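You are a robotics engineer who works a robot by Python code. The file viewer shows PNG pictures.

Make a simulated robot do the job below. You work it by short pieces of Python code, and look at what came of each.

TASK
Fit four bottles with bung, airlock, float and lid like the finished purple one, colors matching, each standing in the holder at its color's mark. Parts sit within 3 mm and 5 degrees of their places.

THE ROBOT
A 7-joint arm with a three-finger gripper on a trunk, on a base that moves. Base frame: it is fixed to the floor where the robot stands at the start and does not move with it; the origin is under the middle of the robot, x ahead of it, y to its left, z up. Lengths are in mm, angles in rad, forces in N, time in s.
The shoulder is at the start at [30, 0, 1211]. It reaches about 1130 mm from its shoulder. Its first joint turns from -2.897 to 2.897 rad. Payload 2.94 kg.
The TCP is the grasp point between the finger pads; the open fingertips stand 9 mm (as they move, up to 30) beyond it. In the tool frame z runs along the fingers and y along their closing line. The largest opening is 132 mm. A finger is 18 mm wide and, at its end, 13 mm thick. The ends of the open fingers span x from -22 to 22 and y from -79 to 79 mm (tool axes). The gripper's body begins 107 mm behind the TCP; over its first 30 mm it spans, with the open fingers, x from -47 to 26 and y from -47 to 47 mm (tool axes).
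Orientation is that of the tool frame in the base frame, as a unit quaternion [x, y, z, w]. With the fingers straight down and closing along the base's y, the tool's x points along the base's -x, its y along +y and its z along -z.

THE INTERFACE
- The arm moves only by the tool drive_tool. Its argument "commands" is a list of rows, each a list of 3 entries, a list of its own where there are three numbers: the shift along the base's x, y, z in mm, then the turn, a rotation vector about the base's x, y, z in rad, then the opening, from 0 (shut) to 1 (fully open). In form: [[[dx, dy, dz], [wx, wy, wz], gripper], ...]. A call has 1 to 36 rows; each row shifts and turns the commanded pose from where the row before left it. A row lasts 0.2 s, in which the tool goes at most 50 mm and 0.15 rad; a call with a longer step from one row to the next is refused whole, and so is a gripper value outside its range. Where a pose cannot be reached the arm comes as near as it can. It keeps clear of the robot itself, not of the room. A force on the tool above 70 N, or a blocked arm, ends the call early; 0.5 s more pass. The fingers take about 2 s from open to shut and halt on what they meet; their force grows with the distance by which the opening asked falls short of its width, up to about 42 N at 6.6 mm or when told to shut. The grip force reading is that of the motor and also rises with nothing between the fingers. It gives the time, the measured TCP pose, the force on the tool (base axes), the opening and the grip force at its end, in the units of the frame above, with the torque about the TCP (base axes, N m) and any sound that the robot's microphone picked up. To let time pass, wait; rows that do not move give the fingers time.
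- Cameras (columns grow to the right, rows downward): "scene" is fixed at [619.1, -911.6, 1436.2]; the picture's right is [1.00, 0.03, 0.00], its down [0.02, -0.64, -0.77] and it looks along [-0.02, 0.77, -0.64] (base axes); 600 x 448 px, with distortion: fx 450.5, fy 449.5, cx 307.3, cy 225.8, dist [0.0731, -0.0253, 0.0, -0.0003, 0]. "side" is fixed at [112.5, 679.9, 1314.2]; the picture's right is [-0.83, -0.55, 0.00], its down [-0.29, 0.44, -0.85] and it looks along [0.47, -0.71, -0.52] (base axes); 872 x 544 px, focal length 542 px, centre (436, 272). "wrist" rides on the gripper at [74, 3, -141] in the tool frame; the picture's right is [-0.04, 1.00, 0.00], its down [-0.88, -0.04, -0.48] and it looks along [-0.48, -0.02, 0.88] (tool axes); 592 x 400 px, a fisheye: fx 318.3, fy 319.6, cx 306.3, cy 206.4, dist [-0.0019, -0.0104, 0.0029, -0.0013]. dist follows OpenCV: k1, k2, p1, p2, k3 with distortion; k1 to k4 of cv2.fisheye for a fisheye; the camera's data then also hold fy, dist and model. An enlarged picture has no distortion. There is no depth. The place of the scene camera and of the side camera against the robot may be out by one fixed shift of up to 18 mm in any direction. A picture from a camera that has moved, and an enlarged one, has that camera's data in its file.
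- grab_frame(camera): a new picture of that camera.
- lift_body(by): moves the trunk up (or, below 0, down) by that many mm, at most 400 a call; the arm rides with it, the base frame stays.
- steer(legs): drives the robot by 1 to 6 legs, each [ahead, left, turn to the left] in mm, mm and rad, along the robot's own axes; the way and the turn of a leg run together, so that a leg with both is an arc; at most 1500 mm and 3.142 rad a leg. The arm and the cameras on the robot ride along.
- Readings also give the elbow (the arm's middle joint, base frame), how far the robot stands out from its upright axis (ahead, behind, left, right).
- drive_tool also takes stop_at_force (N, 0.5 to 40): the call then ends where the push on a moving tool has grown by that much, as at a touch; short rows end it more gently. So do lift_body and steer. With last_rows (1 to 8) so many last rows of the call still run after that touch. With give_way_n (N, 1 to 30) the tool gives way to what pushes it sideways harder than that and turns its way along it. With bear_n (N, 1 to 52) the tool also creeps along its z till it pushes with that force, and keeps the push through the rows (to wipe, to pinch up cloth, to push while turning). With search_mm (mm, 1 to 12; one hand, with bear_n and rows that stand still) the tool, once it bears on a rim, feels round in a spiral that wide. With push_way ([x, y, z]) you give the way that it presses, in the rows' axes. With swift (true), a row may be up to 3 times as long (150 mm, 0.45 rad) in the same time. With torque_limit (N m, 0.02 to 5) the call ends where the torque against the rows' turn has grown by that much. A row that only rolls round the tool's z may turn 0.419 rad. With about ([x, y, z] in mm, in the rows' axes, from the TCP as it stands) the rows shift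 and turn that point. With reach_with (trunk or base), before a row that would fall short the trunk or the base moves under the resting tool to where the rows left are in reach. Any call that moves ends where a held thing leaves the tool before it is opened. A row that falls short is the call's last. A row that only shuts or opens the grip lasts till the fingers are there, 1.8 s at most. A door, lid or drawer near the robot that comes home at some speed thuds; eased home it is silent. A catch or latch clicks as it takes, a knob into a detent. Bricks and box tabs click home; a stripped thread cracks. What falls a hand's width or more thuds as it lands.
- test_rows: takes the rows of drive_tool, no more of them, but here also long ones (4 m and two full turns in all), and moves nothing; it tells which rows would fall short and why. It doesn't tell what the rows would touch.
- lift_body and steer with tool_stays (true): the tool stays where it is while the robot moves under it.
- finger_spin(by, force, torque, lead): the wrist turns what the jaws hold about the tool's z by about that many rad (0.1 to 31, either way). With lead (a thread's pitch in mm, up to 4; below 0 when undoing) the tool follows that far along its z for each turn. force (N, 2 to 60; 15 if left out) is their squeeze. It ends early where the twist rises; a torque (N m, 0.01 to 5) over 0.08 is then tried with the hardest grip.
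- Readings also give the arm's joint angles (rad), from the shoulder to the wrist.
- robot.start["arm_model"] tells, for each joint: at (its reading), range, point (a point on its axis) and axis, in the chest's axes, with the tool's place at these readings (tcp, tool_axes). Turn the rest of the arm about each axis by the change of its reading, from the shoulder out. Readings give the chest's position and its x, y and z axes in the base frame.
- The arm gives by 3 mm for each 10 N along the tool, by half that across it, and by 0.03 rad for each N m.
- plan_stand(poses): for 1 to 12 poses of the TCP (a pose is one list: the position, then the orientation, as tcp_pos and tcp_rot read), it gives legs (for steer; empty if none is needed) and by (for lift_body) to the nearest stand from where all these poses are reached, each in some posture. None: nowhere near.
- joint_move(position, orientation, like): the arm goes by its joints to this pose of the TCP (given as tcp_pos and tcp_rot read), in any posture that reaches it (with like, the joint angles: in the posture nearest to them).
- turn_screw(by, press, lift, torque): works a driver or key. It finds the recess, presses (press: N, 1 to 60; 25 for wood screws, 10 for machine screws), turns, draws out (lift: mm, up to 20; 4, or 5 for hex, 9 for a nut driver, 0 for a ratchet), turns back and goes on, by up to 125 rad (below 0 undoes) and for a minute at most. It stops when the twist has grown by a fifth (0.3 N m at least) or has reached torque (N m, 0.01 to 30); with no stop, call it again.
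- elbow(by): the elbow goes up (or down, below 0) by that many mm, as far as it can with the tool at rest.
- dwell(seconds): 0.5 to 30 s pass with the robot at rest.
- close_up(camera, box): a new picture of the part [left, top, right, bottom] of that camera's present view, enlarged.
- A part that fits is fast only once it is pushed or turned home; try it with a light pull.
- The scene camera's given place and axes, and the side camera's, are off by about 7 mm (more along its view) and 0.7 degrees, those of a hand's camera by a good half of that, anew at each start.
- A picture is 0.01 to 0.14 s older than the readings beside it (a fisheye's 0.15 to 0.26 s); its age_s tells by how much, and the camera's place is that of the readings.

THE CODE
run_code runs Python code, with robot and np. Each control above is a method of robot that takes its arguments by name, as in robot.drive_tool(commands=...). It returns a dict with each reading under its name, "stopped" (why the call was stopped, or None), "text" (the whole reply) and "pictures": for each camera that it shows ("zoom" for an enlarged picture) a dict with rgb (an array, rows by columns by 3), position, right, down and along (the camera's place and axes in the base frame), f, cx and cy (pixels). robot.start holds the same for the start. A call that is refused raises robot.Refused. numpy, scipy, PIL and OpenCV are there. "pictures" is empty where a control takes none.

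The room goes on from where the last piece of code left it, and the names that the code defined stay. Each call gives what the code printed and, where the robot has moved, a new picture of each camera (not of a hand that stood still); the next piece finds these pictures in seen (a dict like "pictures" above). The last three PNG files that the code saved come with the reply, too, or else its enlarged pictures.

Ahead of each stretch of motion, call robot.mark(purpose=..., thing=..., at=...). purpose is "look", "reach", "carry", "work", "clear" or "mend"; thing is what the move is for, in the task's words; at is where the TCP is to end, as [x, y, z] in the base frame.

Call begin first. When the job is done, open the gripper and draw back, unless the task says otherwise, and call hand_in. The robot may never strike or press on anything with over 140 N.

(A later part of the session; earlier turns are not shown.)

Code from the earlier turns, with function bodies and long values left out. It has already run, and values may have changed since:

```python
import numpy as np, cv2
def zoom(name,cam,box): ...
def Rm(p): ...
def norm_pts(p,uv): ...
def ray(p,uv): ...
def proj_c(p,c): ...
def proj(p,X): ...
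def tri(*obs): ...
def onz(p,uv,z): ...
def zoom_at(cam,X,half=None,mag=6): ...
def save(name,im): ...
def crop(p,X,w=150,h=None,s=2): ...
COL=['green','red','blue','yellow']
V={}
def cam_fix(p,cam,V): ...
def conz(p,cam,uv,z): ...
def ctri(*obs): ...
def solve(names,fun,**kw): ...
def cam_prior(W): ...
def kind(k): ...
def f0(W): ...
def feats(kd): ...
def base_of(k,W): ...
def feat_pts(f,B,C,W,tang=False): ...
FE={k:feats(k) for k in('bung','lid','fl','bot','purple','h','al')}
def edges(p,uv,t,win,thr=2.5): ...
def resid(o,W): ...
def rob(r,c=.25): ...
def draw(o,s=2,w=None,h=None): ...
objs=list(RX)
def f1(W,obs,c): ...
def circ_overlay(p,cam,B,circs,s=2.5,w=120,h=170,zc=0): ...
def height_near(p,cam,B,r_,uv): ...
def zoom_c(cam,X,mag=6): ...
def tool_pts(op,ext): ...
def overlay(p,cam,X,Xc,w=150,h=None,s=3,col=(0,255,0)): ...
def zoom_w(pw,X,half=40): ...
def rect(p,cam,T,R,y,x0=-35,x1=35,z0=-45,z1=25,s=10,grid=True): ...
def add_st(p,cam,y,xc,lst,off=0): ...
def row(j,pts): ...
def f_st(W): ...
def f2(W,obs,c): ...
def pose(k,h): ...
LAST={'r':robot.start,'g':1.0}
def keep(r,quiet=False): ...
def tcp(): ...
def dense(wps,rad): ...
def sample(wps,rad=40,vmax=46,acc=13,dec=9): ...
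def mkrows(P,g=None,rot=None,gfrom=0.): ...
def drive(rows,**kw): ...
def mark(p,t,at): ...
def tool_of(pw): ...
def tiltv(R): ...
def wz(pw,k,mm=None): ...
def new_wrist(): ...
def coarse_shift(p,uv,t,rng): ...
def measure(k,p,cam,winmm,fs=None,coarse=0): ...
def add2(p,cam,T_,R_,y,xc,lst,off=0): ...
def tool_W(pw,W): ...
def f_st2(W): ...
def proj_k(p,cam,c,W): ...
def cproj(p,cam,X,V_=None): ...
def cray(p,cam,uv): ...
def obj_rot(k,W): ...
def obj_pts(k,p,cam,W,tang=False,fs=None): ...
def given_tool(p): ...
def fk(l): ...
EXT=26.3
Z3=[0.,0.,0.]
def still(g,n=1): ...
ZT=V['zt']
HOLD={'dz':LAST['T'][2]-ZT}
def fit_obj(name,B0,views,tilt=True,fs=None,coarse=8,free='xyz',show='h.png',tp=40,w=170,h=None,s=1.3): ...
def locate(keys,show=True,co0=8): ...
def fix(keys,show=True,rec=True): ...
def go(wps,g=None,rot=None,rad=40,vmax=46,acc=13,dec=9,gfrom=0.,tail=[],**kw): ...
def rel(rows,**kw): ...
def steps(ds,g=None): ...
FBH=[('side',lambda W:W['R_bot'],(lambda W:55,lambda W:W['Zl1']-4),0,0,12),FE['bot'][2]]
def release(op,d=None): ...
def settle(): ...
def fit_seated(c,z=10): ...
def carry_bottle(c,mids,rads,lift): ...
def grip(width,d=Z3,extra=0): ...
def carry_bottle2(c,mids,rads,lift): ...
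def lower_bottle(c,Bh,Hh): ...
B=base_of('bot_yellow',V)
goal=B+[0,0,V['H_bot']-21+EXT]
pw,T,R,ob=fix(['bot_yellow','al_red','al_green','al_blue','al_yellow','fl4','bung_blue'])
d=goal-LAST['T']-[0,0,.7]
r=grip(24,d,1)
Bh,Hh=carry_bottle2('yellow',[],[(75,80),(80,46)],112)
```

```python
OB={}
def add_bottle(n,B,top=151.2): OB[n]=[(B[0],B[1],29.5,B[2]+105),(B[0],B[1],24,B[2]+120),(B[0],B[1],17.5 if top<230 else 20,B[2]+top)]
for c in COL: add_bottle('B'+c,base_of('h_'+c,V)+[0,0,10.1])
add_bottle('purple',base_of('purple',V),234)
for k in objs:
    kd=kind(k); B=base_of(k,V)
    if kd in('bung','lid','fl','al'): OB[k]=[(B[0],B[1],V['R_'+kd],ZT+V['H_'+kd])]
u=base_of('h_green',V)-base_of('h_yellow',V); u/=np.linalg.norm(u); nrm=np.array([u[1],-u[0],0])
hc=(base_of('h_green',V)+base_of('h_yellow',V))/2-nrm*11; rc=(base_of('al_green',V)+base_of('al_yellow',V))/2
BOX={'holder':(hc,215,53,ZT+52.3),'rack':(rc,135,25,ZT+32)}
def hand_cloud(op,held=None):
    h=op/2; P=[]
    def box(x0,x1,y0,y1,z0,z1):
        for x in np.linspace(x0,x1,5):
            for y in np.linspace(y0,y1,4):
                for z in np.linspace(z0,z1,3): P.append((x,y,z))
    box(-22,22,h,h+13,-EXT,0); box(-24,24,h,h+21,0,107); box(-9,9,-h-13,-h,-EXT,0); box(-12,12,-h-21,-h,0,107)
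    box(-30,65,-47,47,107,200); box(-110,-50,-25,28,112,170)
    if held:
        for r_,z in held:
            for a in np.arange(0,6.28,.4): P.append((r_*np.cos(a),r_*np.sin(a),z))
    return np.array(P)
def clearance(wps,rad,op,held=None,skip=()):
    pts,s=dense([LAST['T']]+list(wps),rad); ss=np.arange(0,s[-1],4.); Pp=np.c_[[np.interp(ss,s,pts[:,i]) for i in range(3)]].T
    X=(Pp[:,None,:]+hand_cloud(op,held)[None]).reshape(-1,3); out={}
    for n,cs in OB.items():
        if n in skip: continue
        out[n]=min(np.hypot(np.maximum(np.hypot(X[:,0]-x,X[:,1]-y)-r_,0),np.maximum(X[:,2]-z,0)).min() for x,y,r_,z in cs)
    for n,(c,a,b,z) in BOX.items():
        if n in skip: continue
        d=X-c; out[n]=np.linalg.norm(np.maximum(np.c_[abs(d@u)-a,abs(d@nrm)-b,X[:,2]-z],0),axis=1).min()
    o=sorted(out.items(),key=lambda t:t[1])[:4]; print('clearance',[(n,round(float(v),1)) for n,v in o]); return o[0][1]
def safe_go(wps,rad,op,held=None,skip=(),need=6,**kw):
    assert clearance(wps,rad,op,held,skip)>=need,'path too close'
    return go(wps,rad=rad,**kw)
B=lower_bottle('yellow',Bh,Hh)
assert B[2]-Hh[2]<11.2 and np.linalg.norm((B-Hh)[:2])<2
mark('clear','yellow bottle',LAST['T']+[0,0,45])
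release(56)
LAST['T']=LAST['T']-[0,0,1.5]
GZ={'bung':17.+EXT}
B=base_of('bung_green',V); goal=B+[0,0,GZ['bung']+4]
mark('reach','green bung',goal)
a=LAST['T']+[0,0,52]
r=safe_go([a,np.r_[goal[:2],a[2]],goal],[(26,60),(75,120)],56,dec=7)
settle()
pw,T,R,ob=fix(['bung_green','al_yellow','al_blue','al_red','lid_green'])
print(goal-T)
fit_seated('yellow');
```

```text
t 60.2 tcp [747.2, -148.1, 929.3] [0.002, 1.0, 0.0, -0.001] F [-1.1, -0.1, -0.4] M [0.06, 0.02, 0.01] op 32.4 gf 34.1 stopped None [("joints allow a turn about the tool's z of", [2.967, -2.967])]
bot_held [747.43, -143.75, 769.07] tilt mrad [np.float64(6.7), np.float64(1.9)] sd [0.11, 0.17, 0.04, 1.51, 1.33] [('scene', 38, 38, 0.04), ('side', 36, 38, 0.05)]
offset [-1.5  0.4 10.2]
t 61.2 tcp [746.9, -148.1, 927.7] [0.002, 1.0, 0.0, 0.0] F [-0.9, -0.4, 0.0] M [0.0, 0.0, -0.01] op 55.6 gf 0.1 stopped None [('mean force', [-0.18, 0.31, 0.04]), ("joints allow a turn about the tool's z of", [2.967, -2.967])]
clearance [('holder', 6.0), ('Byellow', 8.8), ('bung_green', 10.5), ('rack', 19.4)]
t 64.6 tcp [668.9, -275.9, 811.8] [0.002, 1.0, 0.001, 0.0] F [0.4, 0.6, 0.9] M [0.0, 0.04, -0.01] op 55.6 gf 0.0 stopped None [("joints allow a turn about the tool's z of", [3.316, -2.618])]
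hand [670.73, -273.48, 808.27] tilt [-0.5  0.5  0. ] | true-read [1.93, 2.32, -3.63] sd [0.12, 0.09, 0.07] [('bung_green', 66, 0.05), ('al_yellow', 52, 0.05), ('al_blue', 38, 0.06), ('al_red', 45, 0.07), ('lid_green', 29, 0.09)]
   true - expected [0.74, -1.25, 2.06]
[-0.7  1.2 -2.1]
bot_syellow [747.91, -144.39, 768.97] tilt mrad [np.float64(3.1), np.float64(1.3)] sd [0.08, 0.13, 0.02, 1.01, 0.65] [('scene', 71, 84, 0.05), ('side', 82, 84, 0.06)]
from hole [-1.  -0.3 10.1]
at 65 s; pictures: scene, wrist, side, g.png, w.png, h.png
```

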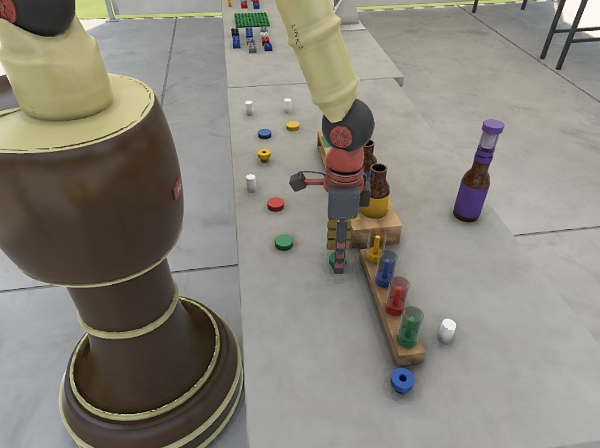

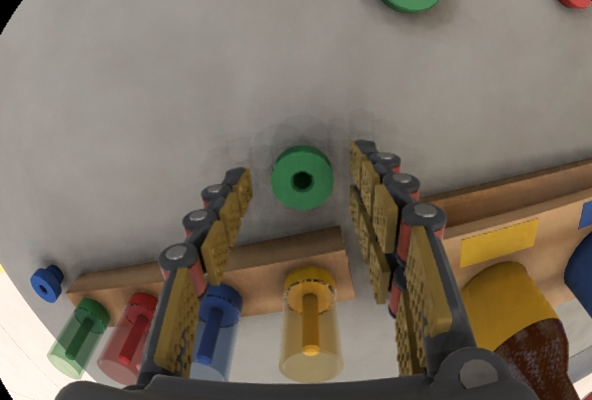

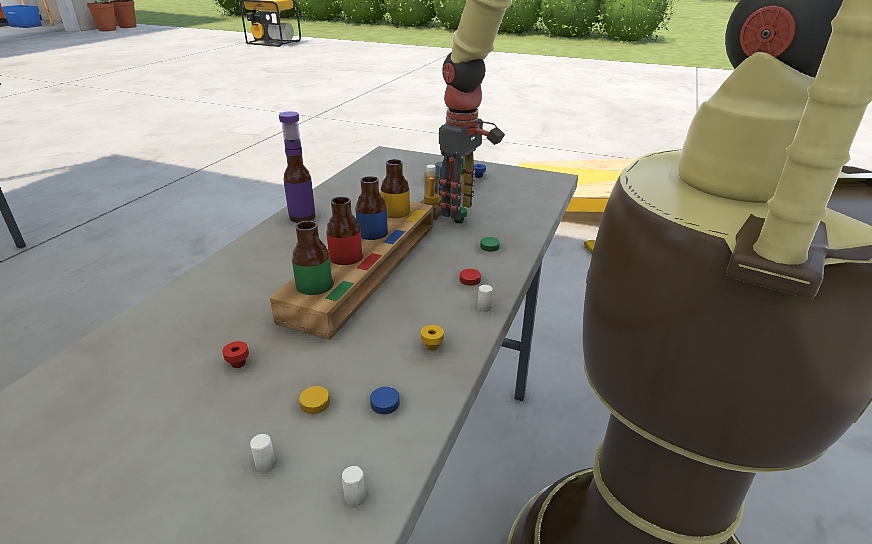

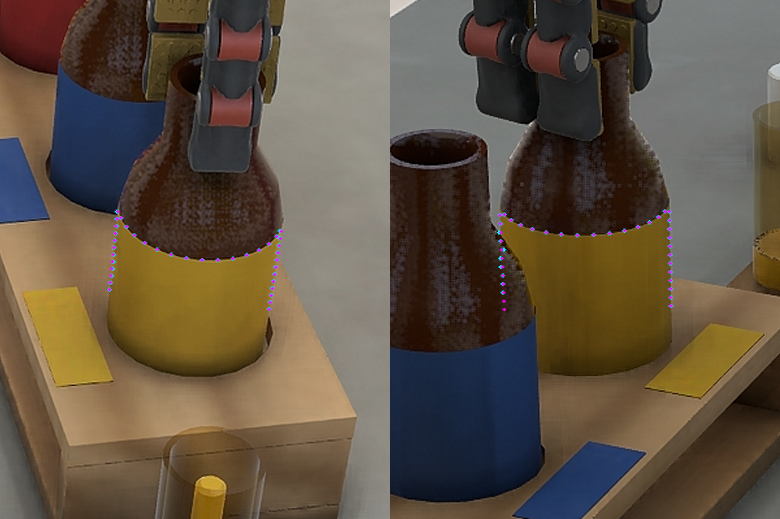

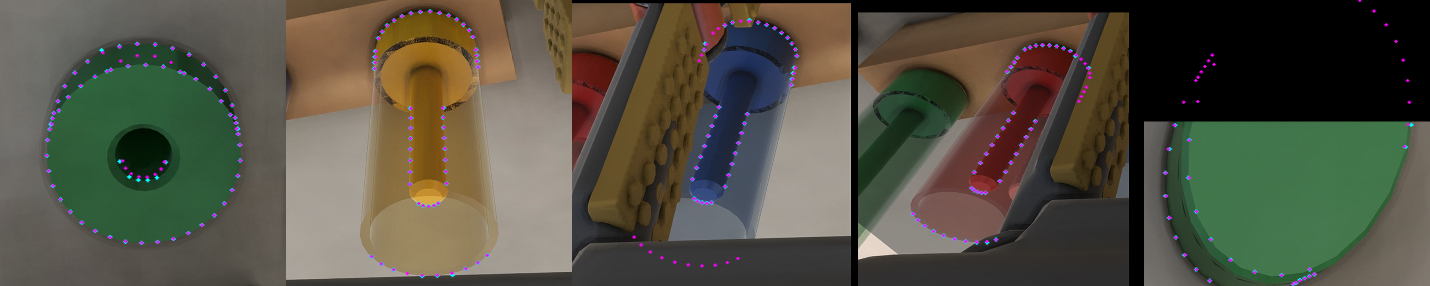

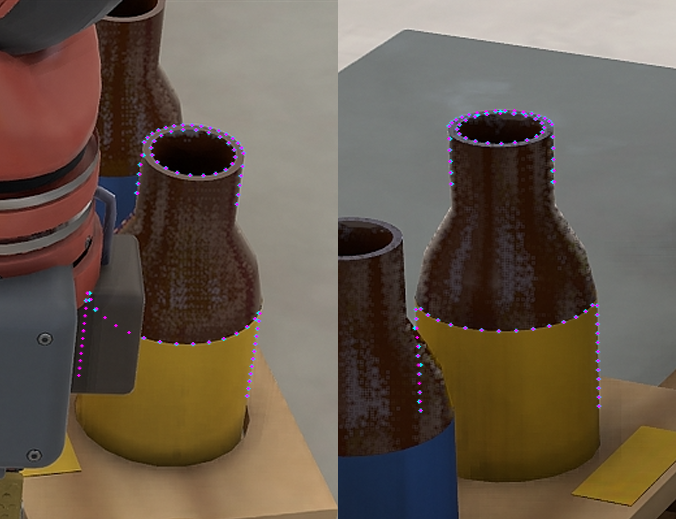

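```python
def mouth(c):
    k='bot_s'+c; B=base_of(k,V); return B+obj_rot(k,V)@np.array([0,0,V['H_bot']])
def pick(k,gz,width,name,lo,hi):
    d=base_of(k,V)+[0,0,gz]-LAST['T']
    mark('reach',name,LAST['T']+d)
    r=rel(steps([d*[.7,.7,.6],d*[.3,.3,.4]])+still(width/132,2))
    assert lo<r['opening']<hi and r['gripper_force']>5
    OB.pop(k,None); HOLD['dz']=gz
    return r
g_=lambda n,d=0:(lambda W:W[n]+d); c_=lambda v:(lambda W:v)
# held bung: flange lower arc, plug, flange sides
V['Rplug2']=12.9
FBU_fix=[('arc',g_('R_bung'),lambda W:W['H_bung']-W['T_bung'],-80,80,20),('arc',g_('Rplug'),c_(0),-75,75,14),('side',g_('R_bung'),(c_(18),c_(26)),0,0,4),('arc',g_('R_bung'),g_('H_bung'),-180,180,30)]
r=pick('bung_green',GZ['bung'],26,'green bung',32,36)
M=mouth('green'); goal=M+[0,0,5+HOLD['dz']]
held=[(17.5,-HOLD['dz']+16),(10,-HOLD['dz'])]
mark('carry','green bung',goal)
zt_=goal[2]+28
r=safe_go([np.r_[LAST['T'][:2]+[-25,0],zt_],np.r_[goal[:2],zt_],goal],[(120,100),(90,24)],35,held,need=4.5,dec=7,tail=still(LAST['g'],3))
B0=LAST['T']-[0,0,HOLD['dz']]
vs=[(zoom_c(cm,B0+[0,0,10]),cm) for cm in('scene','side')]
Bh,ob=fit_obj('bung_held',B0,vs,fs=FBU_fix,w=120,h=150,s=2.5,coarse=4,tp=15)
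print('offset',Bh-M)
```

```text
t 67.5 tcp [669.0, -274.3, 806.1] [0.002, 1.0, 0.001, -0.001] F [-0.3, 1.0, -1.2] M [-0.04, 0.03, -0.03] op 33.2 gf 40.5 stopped None [('mean force', [-0.04, 0.14, 0.05]), ("joints allow a turn about the tool's z of", [3.316, -2.618])]
clearance [('Bgreen', 8.2), ('holder', 15.3), ('rack', 19.5), ('Bred', 33.0)]
t 72.4 tcp [690.4, 149.3, 972.3] [0.002, 1.0, 0.0, 0.0] F [0.6, 0.0, -0.7] M [0.0, -0.01, 0.02] op 33.2 gf 40.2 stopped None [('mean force', [0.16, -0.08, -0.17]), ("joints allow a turn about the tool's z of", [2.443, -3.316])]
bung_held [690.59, 155.07, 926.37] tilt mrad [np.float64(4.0), np.float64(-6.0)] sd [0.06, 0.08, 0.03, 3.02, 2.33] [('scene', 59, 72, 0.1), ('side', 52, 72, 0.05)]
offset [-1.2  1.6  6.2]
at 72 s; pictures: scene, wrist, side, h.png
```

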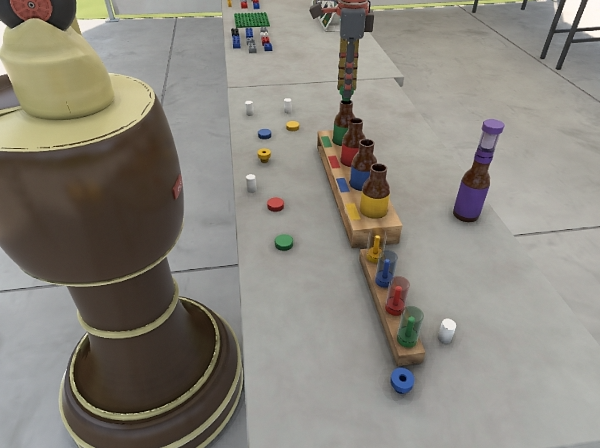

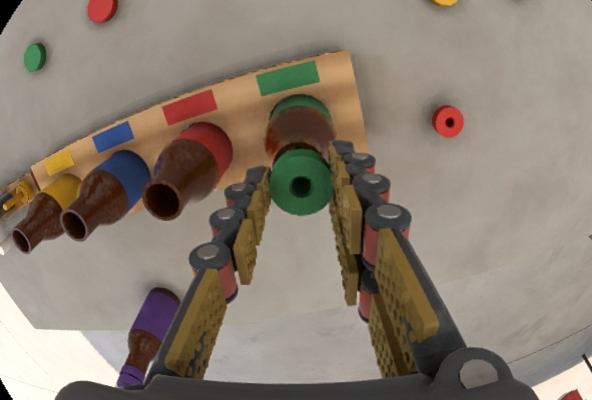

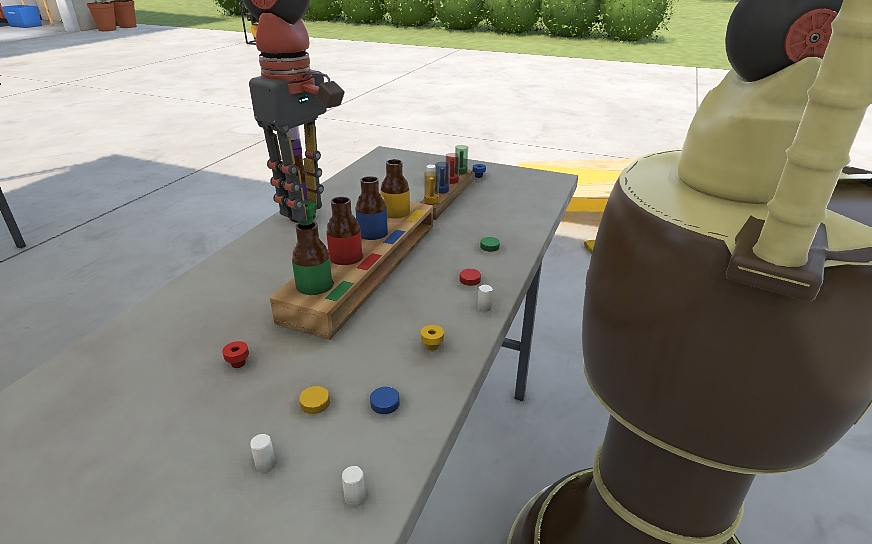

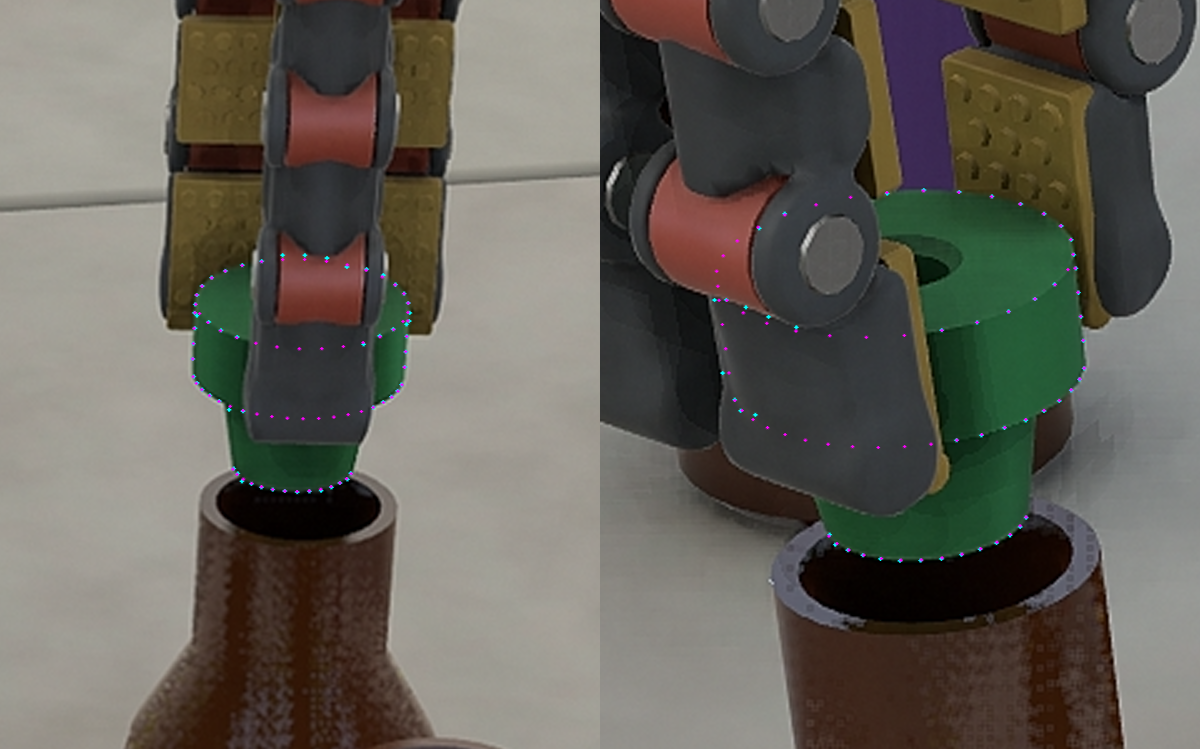

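```python
e=M-Bh; D=Bh[2]-M[2]+16.15
mark('work','green bung',LAST['T']+[e[0],e[1],-D])
r=rel(steps([[e[0]*.6,e[1]*.6,-2],[e[0]*.4,e[1]*.4,-3]]+[[0,0,-(D-8)/3]]*3+[[0,0,-1.5]]*8),stop_at_force=18)
print(r['text'])
FBU_in=[FBU_fix[0],FBU_fix[2],FBU_fix[3]]
def see_bung(c,show='h.png',name='bung_held'):
    M=mouth(c); vs=[(zoom_c(cm,M+[0,0,0]),cm) for cm in('scene','side')]
    B,ob=fit_obj(name,M-[0,0,16],vs,fs=FBU_in,w=110,h=110,s=2.5,coarse=3,tp=15,show=show)
    Q=obj_rot(name,V); print('flange bottom over mouth',np.round(B+Q@[0,0,16.15]-M,2)); return B
B=see_bung('green')
```

```text
t 75.7 tcp [693.7, 147.3, 949.3] [0.002, 1.0, 0.0, -0.001] F [-1.5, 0.7, 2.4] M [0.02, 0.03, 0.03] op 33.2 gf 40.2 stopped stopped in row 13: the force on the tool changed by as much as was asked; the commanded pose now lies on the row's line, as far along as the tool got [("joints allow a turn about the tool's z of", [2.443, -3.316]), ('heard', 'snap'), ('stopped in row 13', "the force on the tool changed by as much as was asked; the commanded pose now lies on the row's line, as far along as the tool got")]
t: 75.7
tcp_pos: [693.7, 147.3, 949.3]
tcp_rot: [0.002, 1.0, 0.0, -0.001]
ft_force: [-1.5, 0.7, 2.4]
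wrist_torque: [0.02, 0.03, 0.03]
opening: 33.2
gripper_force: 40.2
joint angles: [-0.447, 0.422, 0.552, 1.454, 0.0, 0.71, 0.45]
elbow: [412.9, 11.0, 1508.8]
joints allow a turn about the tool's z of: [2.443, -3.316]
trunk travel left (down, up): [-275.0, 265.0]
robot x, y, heading: [117.8, -117.3, -0.007]
stands out: [643.0, 270.0, 324.0, 270.0]
chest position: [121.5, -111.6, 1210.6]
chest axes: [[1.0, -0.0014, -0.0044], [0.0014, 1.0, -0.0029], [0.0044, 0.0029, 1.0]]
heard: snap
stopped in row 13: the force on the tool changed by as much as was asked; the commanded pose now lies on the row's line, as far along as the tool got
bung_held [693.16, 153.33, 904.28] tilt mrad [np.float64(1.5), np.float64(4.4)] sd [0.08, 0.09, 0.03, 3.04, 2.72] [('scene', 45, 58, 0.06), ('side', 37, 58, 0.06)]
flange bottom over mouth [ 1.4 -0.2  0.3]
at 76 s; pictures: scene, wrist, side, h.png
```

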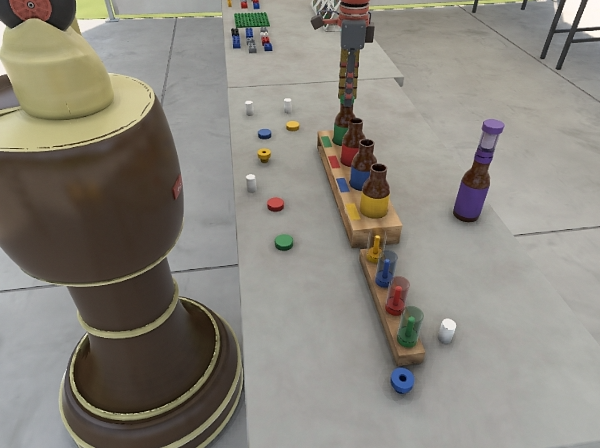

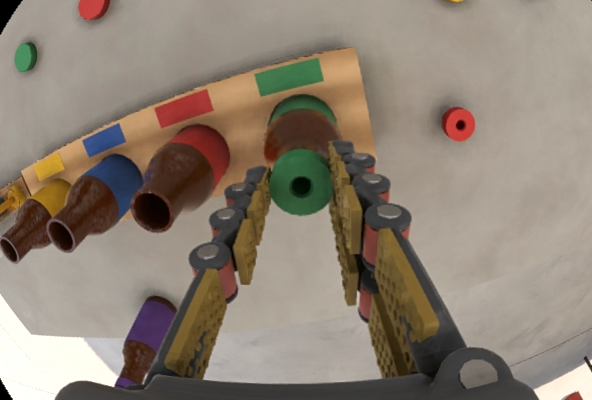

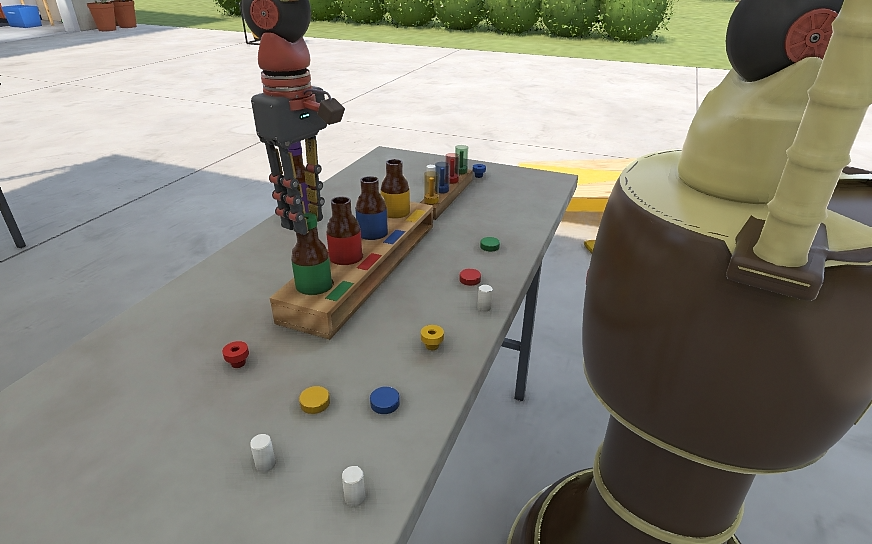

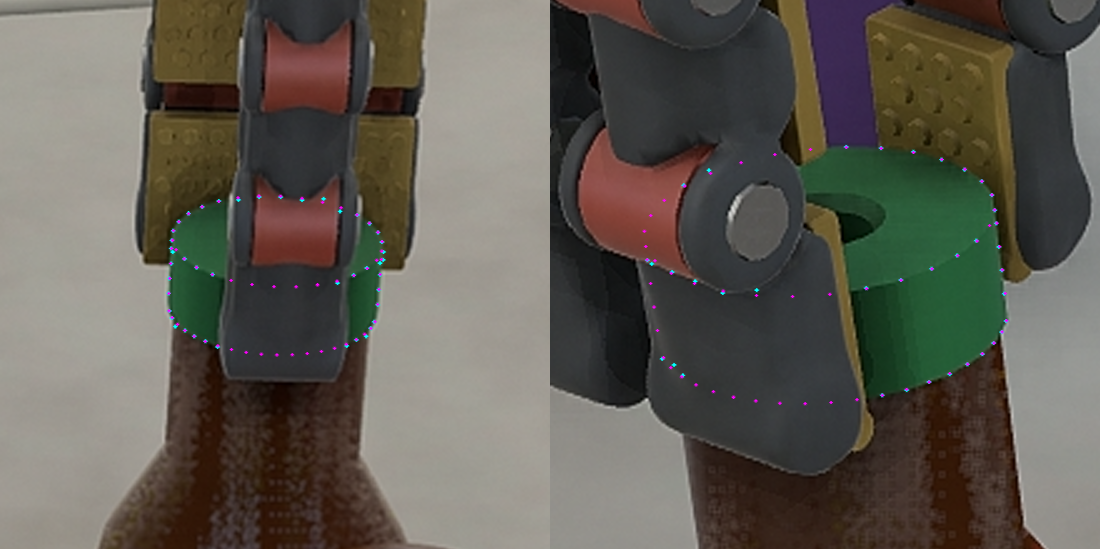

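```python
LAST['T']=B+[0,0,HOLD['dz']]
def pull(name,up=3.2,lat=(0,0)):
    mark('work',name,LAST['T']+[lat[0],lat[1],up])
    r=rel(steps([[lat[0],lat[1],up]])+still(LAST['g'],3)); return r['mean force'][2]
f=pull('green bung',3.4,(-1,0))
B=see_bung('green')
```

```text
t 76.5 tcp [691.8, 146.0, 951.6] [0.002, 1.0, 0.0, 0.0] F [-0.6, 0.3, -2.7] M [0.03, -0.01, 0.01] op 33.2 gf 39.5 stopped None [('mean force', [0.23, 0.01, -2.78]), ("joints allow a turn about the tool's z of", [2.443, -3.316])]
bung_held [690.75, 152.07, 906.21] tilt mrad [np.float64(0.7), np.float64(2.9)] sd [0.08, 0.08, 0.04, 3.0, 2.79] [('scene', 44, 58, 0.07), ('side', 36, 58, 0.04)]
flange bottom over mouth [-1.  -1.4  2.2]
at 77 s; pictures: scene, wrist, side, h.png
```

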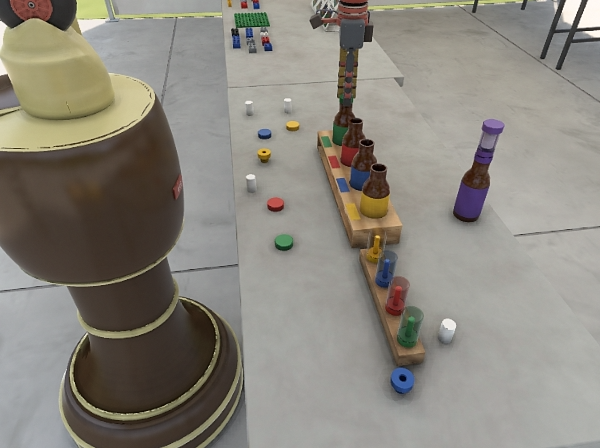

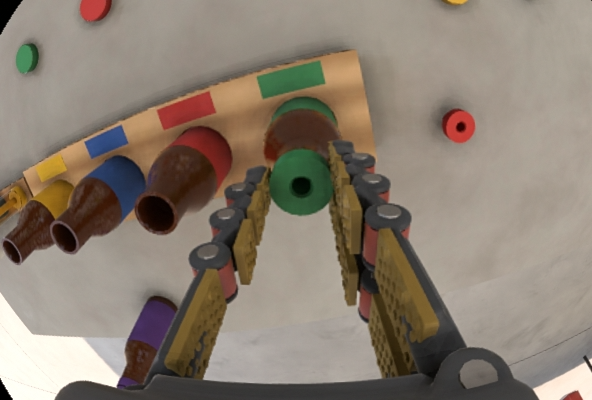

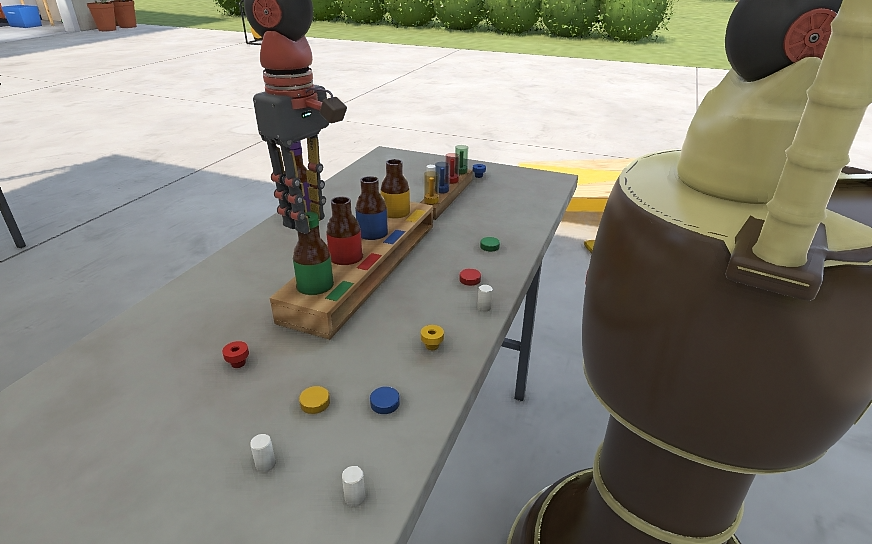

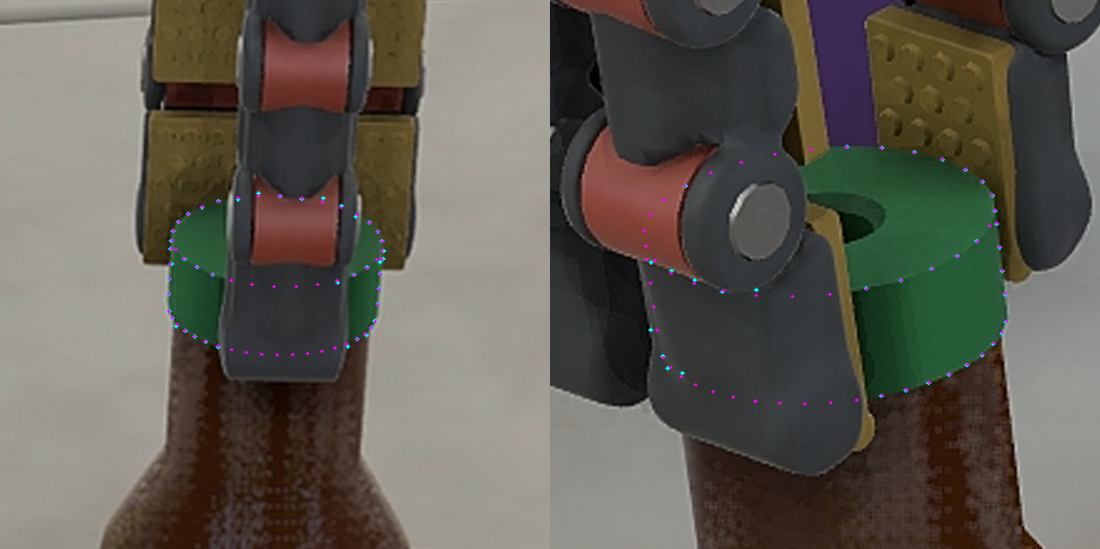

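```python
LAST['T']=B+[0,0,HOLD['dz']]
def set_top(c,h): OB['B'+c][2]=(OB['B'+c][2][0],OB['B'+c][2][1],17.5 if h<230 else 20,ZT+10.1+h)
mark('clear','green bung',LAST['T']+[0,0,30])
release(56,[0,0,-2.4]); set_top('green',163.3)
B=base_of('bung_red',V); goal=B+[0,0,GZ['bung']+4]
mark('reach','red bung',goal)
a=LAST['T']+[0,0,40]
r=safe_go([a,np.r_[goal[:2],a[2]],goal],[(24,60),(90,130)],56,dec=7)
settle()
pw,T,R,ob=fix(['bung_red','h_green'][:1]+['purple'])
print(goal-T)
def refit_bottle(c,show='g.png',neck=True):
    k='bot_s'+c; Hh=base_of(k,V); vs=[(zoom_c(cm,Hh+[0,0,105],4.8),cm) for cm in('scene','side')]
    B,ob=fit_obj(k,Hh,vs,fs=FBH+[FE['bot'][5]],w=130,h=200,coarse=3,show=show); print('from hole',B-base_of('h_'+c,V)); return B
refit_bottle('green'); see_bung('green',name='bung_sgreen');
```

```text
t 77.6 tcp [690.9, 145.9, 950.3] [0.002, 1.0, -0.001, 0.0] F [0.6, 0.9, -0.1] M [0.02, -0.04, 0.02] op 56.0 gf 0.0 stopped None [("joints allow a turn about the tool's z of", [2.443, -3.316])]
clearance [('Bgreen', 10.0), ('bung_red', 10.5), ('Bred', 40.9), ('holder', 45.9)]
t 80.6 tcp [695.4, 308.8, 807.8] [0.002, 1.0, -0.001, -0.001] F [0.8, -0.3, -1.2] M [0.0, 0.01, -0.02] op 56.0 gf 0.0 stopped None [("joints allow a turn about the tool's z of", [2.269, -3.665])]
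hand [695.76, 315.79, 804.94] tilt [-1.3 -0.7  0.7] | true-read [0.46, 7.09, -2.96] sd [0.11, 0.09, 0.21] [('bung_red', 66, 0.04), ('purple', 51, 0.17)]
   true - expected [0.79, -0.75, -1.27]
[-0.8  0.8  1.3]
bot_sgreen [690.9, 152.1, 769.01] tilt mrad [np.float64(-1.4), np.float64(-2.8)] sd [0.09, 0.12, 0.04, 1.11, 0.91] [('scene', 48, 48, 0.11), ('side', 48, 48, 0.02)]
from hole [-0.1 -0.5 10.1]
bung_sgreen [690.67, 152.31, 904.16] tilt mrad [np.float64(1.4), np.float64(-1.5)] sd [0.06, 0.06, 0.02, 1.77, 2.05] [('scene', 57, 58, 0.06), ('side', 58, 58, 0.04)]
flange bottom over mouth [ 0.2 -0.   0.1]
at 81 s; pictures: scene, wrist, side, w.png, g.png, h.png
```

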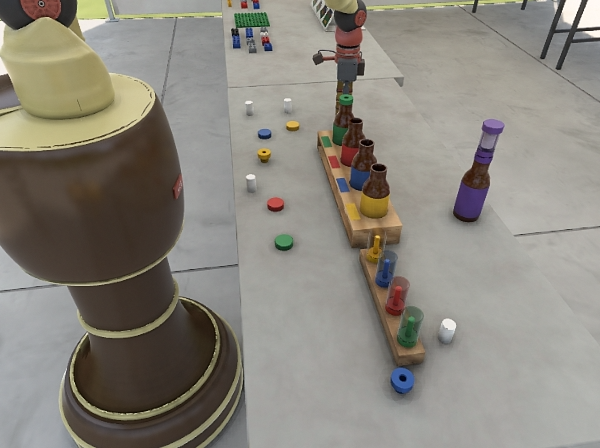

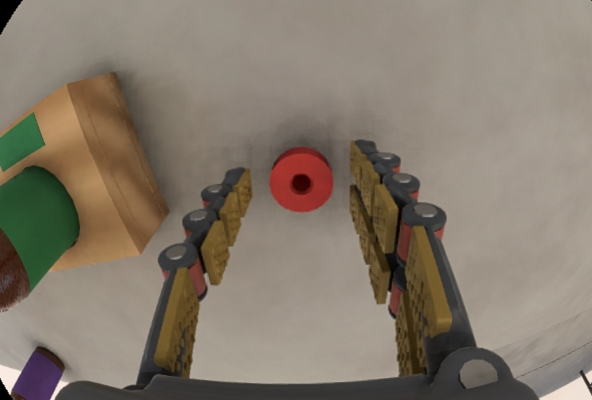

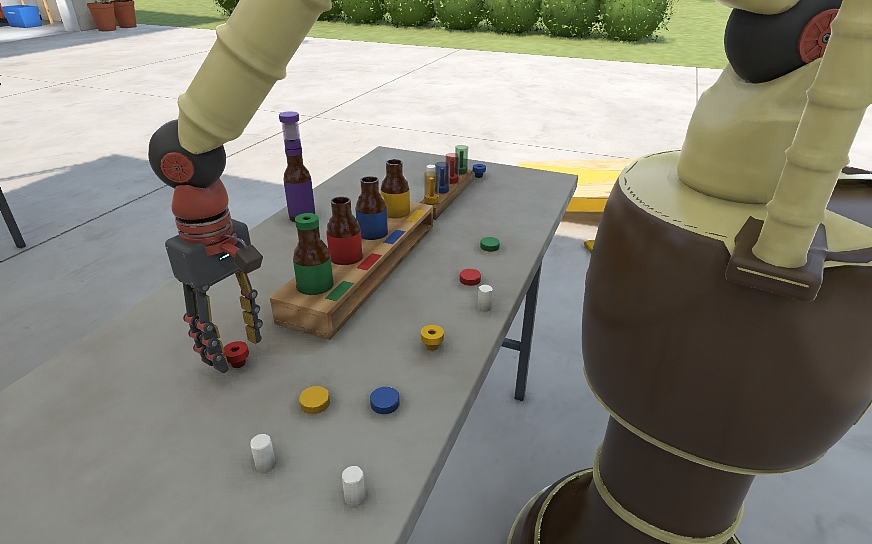

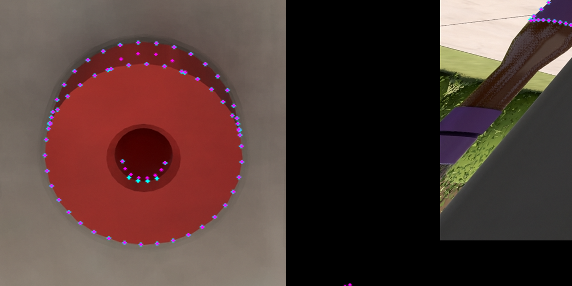

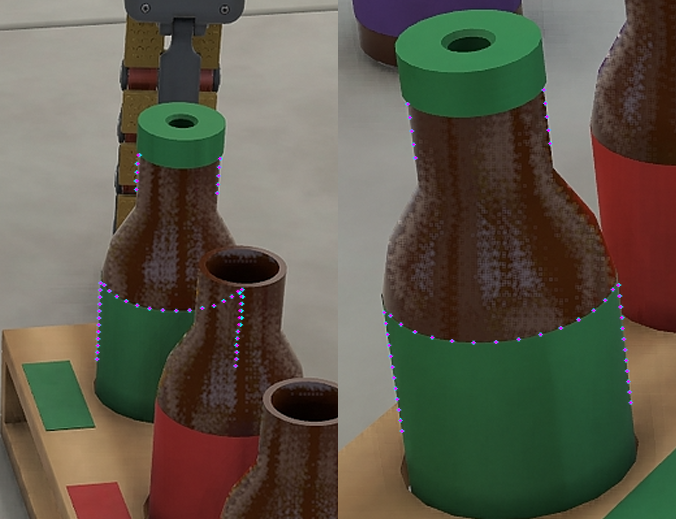

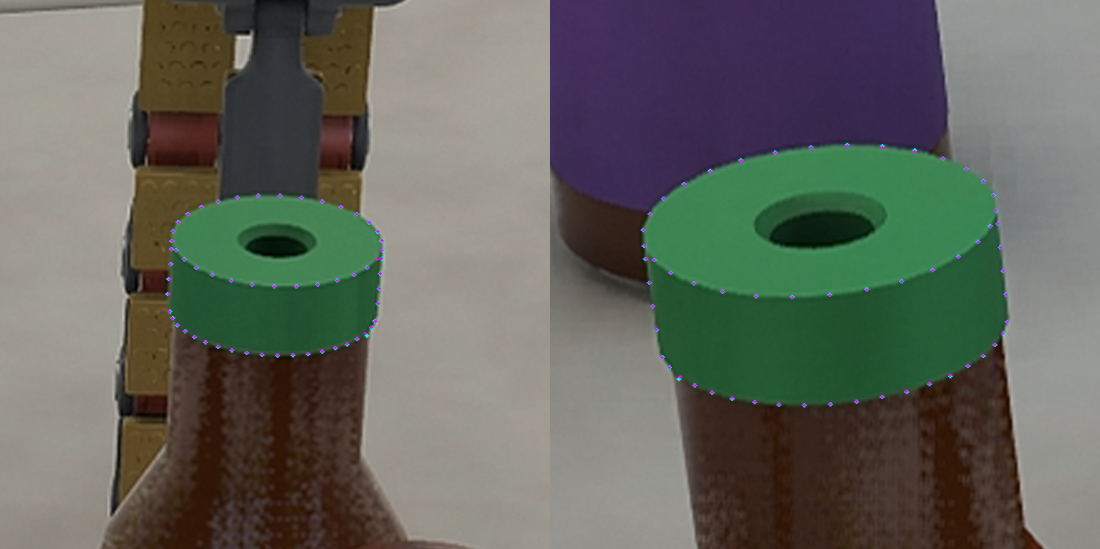

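```python
def carry_bung(c,over,rads,off=(0,0)):
    M=mouth(c); goal=M+[0,0,5+HOLD['dz']]
    held=[(17.5,-HOLD['dz']+16),(10,-HOLD['dz'])]
    mark('carry',c+' bung',goal)
    zt_=goal[2]+over
    r=safe_go([np.r_[LAST['T'][:2]+off,zt_],np.r_[goal[:2],zt_],goal],rads,35,held,need=4.5,dec=7,tail=still(LAST['g'],3))
    B0=LAST['T']-[0,0,HOLD['dz']]
    vs=[(zoom_c(cm,B0+[0,0,10]),cm) for cm in('scene','side')]
    Bh,ob=fit_obj('bung_held',B0,vs,fs=FBU_fix,w=120,h=150,s=2.,coarse=4,tp=15)
    print('offset',Bh-M); return Bh,M
r=pick('bung_red',GZ['bung'],26,'red bung',32,36)
Bh,M=carry_bung('red',32,[(120,90),(60,28)])
```

```text
t 83.3 tcp [695.3, 311.8, 806.8] [0.002, 1.0, 0.0, 0.0] F [0.6, -1.1, 0.8] M [-0.01, 0.01, -0.05] op 32.9 gf 40.1 stopped None [('mean force', [-0.19, -0.19, -0.05]), ("joints allow a turn about the tool's z of", [2.269, -3.665])]
clearance [('Bred', 8.9), ('Bgreen', 24.8), ('holder', 56.2), ('Bblue', 57.6)]
t 87.0 tcp [711.5, 50.1, 972.1] [0.002, 1.0, 0.0, 0.001] F [-0.3, 0.4, -0.7] M [0.0, 0.05, 0.02] op 32.9 gf 40.4 stopped None [('mean force', [-0.23, -0.02, 0.05]), ("joints allow a turn about the tool's z of", [2.618, -3.142])]
bung_held [712.23, 54.46, 926.03] tilt mrad [np.float64(3.2), np.float64(-2.9)] sd [0.06, 0.08, 0.03, 3.19, 2.34] [('scene', 58, 72, 0.06), ('side', 50, 72, 0.08)]
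offset [1.1 0.8 5.9]
at 87 s; pictures: scene, wrist, side, h.png
```

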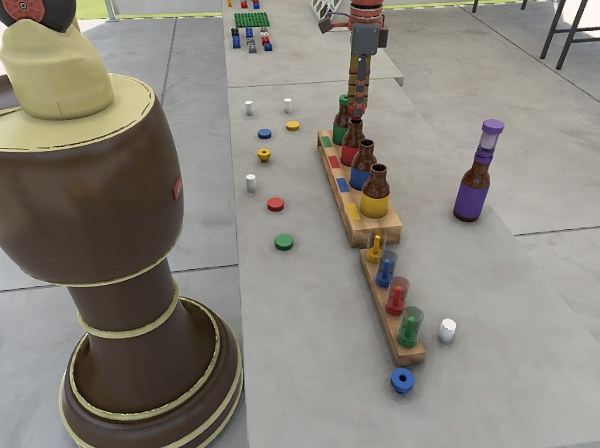

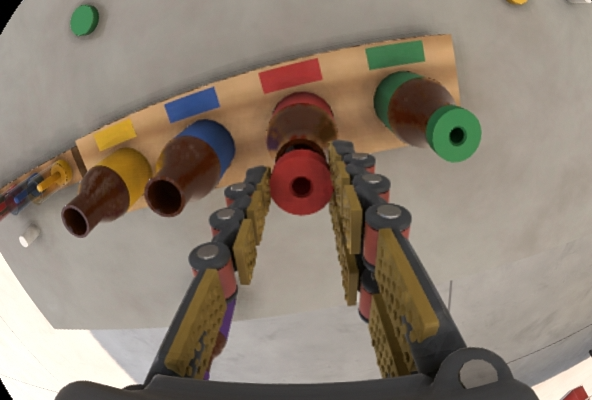

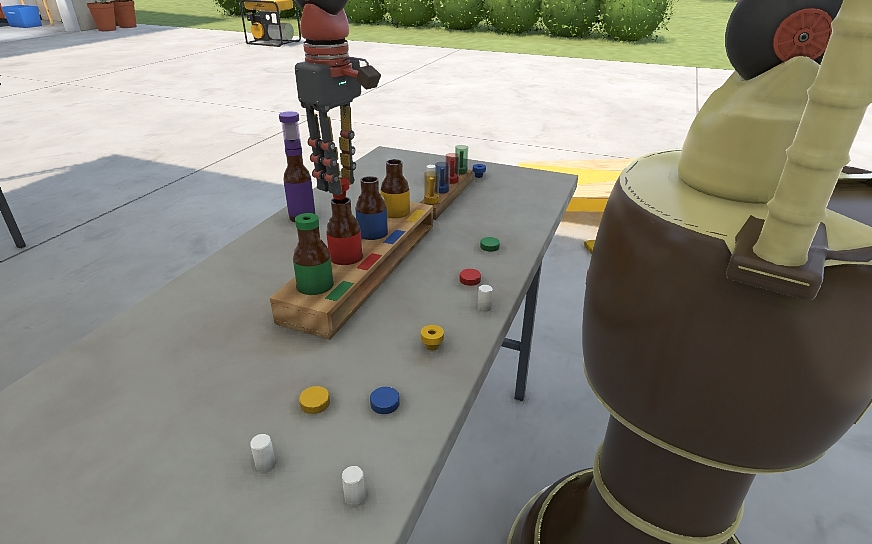

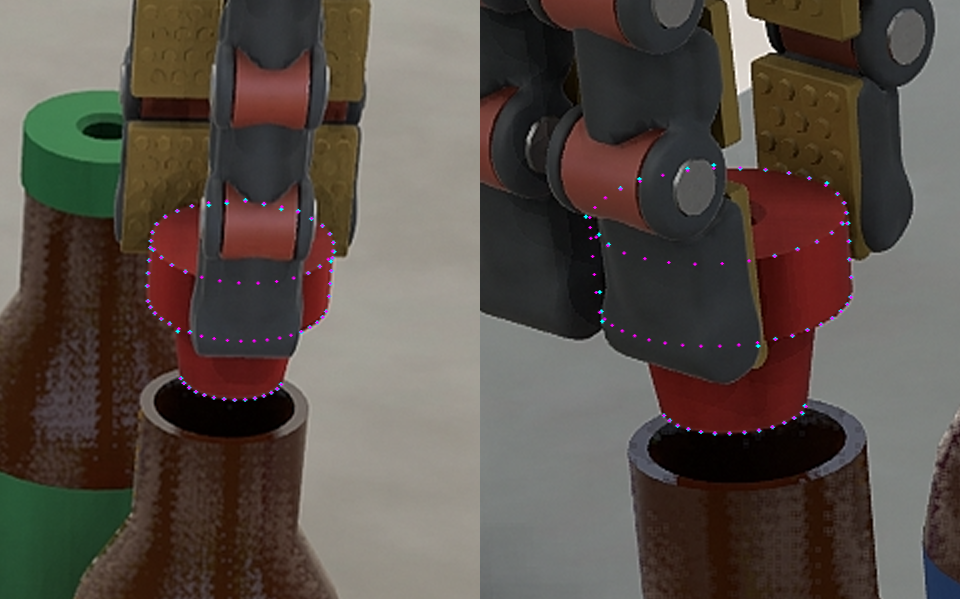

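```python
def press_bung(c,Bh,M):
    e=M-Bh; D=Bh[2]-M[2]+16.15
    mark('work',c+' bung',LAST['T']+[e[0],e[1],-D])
    r=rel(steps([[e[0]*.6,e[1]*.6,-2],[e[0]*.4,e[1]*.4,-3]]+[[0,0,-(D-8)/3]]*3+[[0,0,-1.5]]*10),stop_at_force=18)
    B=see_bung(c,show=None); LAST['T']=B+[0,0,HOLD['dz']]
    assert r.get('heard') and abs(B[2]+16.15-M[2])<1.,'not home'
    f=pull(c+' bung',3.4); B=see_bung(c,show='g.png'); LAST['T']=B+[0,0,HOLD['dz']]
    assert f<-2.,'pull'
    mark('clear',c+' bung',LAST['T']+[0,0,30])
    release(56,[0,0,-(B[2]+16.15-M[2])-.2]); set_top(c,163.3)
press_bung('red',Bh,M)
B=base_of('bung_yellow',V); goal=B+[0,0,GZ['bung']+4]
mark('reach','yellow bung',goal)
a=LAST['T']+[0,0,38]
r=safe_go([a,np.r_[goal[:2],a[2]-20],goal],[(22,60),(120,120)],56,dec=7)
settle()
pw,T,R,ob=fix(['bung_yellow','lid_blue','lid_yellow','fl3','lid_red'])
print(goal-T)
refit_bottle('red',None); see_bung('red',name='bung_sred');
```

```text
t 90.2 tcp [711.0, 49.2, 950.5] [0.002, 1.0, -0.001, 0.0] F [-0.6, -0.6, 3.2] M [-0.04, -0.02, 0.03] op 32.9 gf 39.7 stopped stopped in row 14: the force on the tool changed by as much as was asked; the commanded pose now lies on the row's line, as far along as the tool got [("joints allow a turn about the tool's z of", [2.618, -3.142]), ('heard', 'snap'), ('stopped in row 14', "the force on the tool changed by as much as was asked; the commanded pose now lies on the row's line, as far along as the tool got")]
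bung_held [712.09, 54.3, 904.26] tilt mrad [np.float64(1.9), np.float64(7.4)] sd [0.09, 0.1, 0.04, 3.43, 3.06] [('scene', 45, 58, 0.09), ('side', 36, 58, 0.1)]
flange bottom over mouth [1.1 0.6 0.3]
t 91.1 tcp [710.2, 48.1, 953.3] [0.002, 1.0, 0.0, 0.0] F [-0.5, -0.8, -2.5] M [-0.01, 0.01, 0.04] op 32.9 gf 39.9 stopped None [('mean force', [0.06, 0.13, -2.77]), ("joints allow a turn about the tool's z of", [2.618, -3.142])]
bung_held [710.56, 54.17, 906.58] tilt mrad [np.float64(6.0), np.float64(1.0)] sd [0.08, 0.1, 0.04, 3.88, 2.96] [('scene', 45, 58, 0.1), ('side', 37, 58, 0.08)]
flange bottom over mouth [-0.6  0.4  2.6]
t 92.2 tcp [710.4, 49.4, 951.6] [0.002, 1.0, -0.001, 0.0] F [-0.6, -0.6, -0.2] M [0.02, 0.01, 0.01] op 56.0 gf 0.0 stopped None [("joints allow a turn about the tool's z of", [2.618, -3.142])]
clearance [('Bred', 10.0), ('bung_yellow', 10.5), ('Bgreen', 33.4), ('Bblue', 41.7)]
t 95.3 tcp [478.3, 119.0, 811.6] [0.002, 1.0, -0.001, -0.001] F [-0.4, -0.1, -0.3] M [0.0, 0.0, 0.0] op 56.0 gf 0.1 stopped None [("joints allow a turn about the tool's z of", [2.269, -3.491])]
hand [478.19, 123.06, 808.56] tilt [-2.3  0.2  0.6] | true-read [-0.31, 3.96, -3.54] sd [0.07, 0.05, 0.05] [('bung_yellow', 64, 0.04), ('lid_blue', 46, 0.09), ('lid_yellow', 46, 0.08), ('fl3', 38, 0.06), ('lid_red', 45, 0.08)]
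   true - expected [-0.63, -0.95, 2.35]
[ 0.6  0.9 -2.4]
bot_sred [710.15, 54.41, 768.98] tilt mrad [np.float64(0.2), np.float64(-1.3)] sd [0.1, 0.15, 0.05, 1.29, 0.9] [('scene', 44, 48, 0.1), ('side', 48, 48, 0.05)]
from hole [-0.2  0.7 10.1]
bung_sred [710.03, 54.39, 904.1] tilt mrad [np.float64(0.8), np.float64(1.3)] sd [0.06, 0.06, 0.02, 1.76, 2.06] [('scene', 57, 58, 0.04), ('side', 57, 58, 0.04)]
flange bottom over mouth [ 0.1 -0.   0.1]
at 96 s; pictures: scene, wrist, side, g.png, w.png, h.png
```

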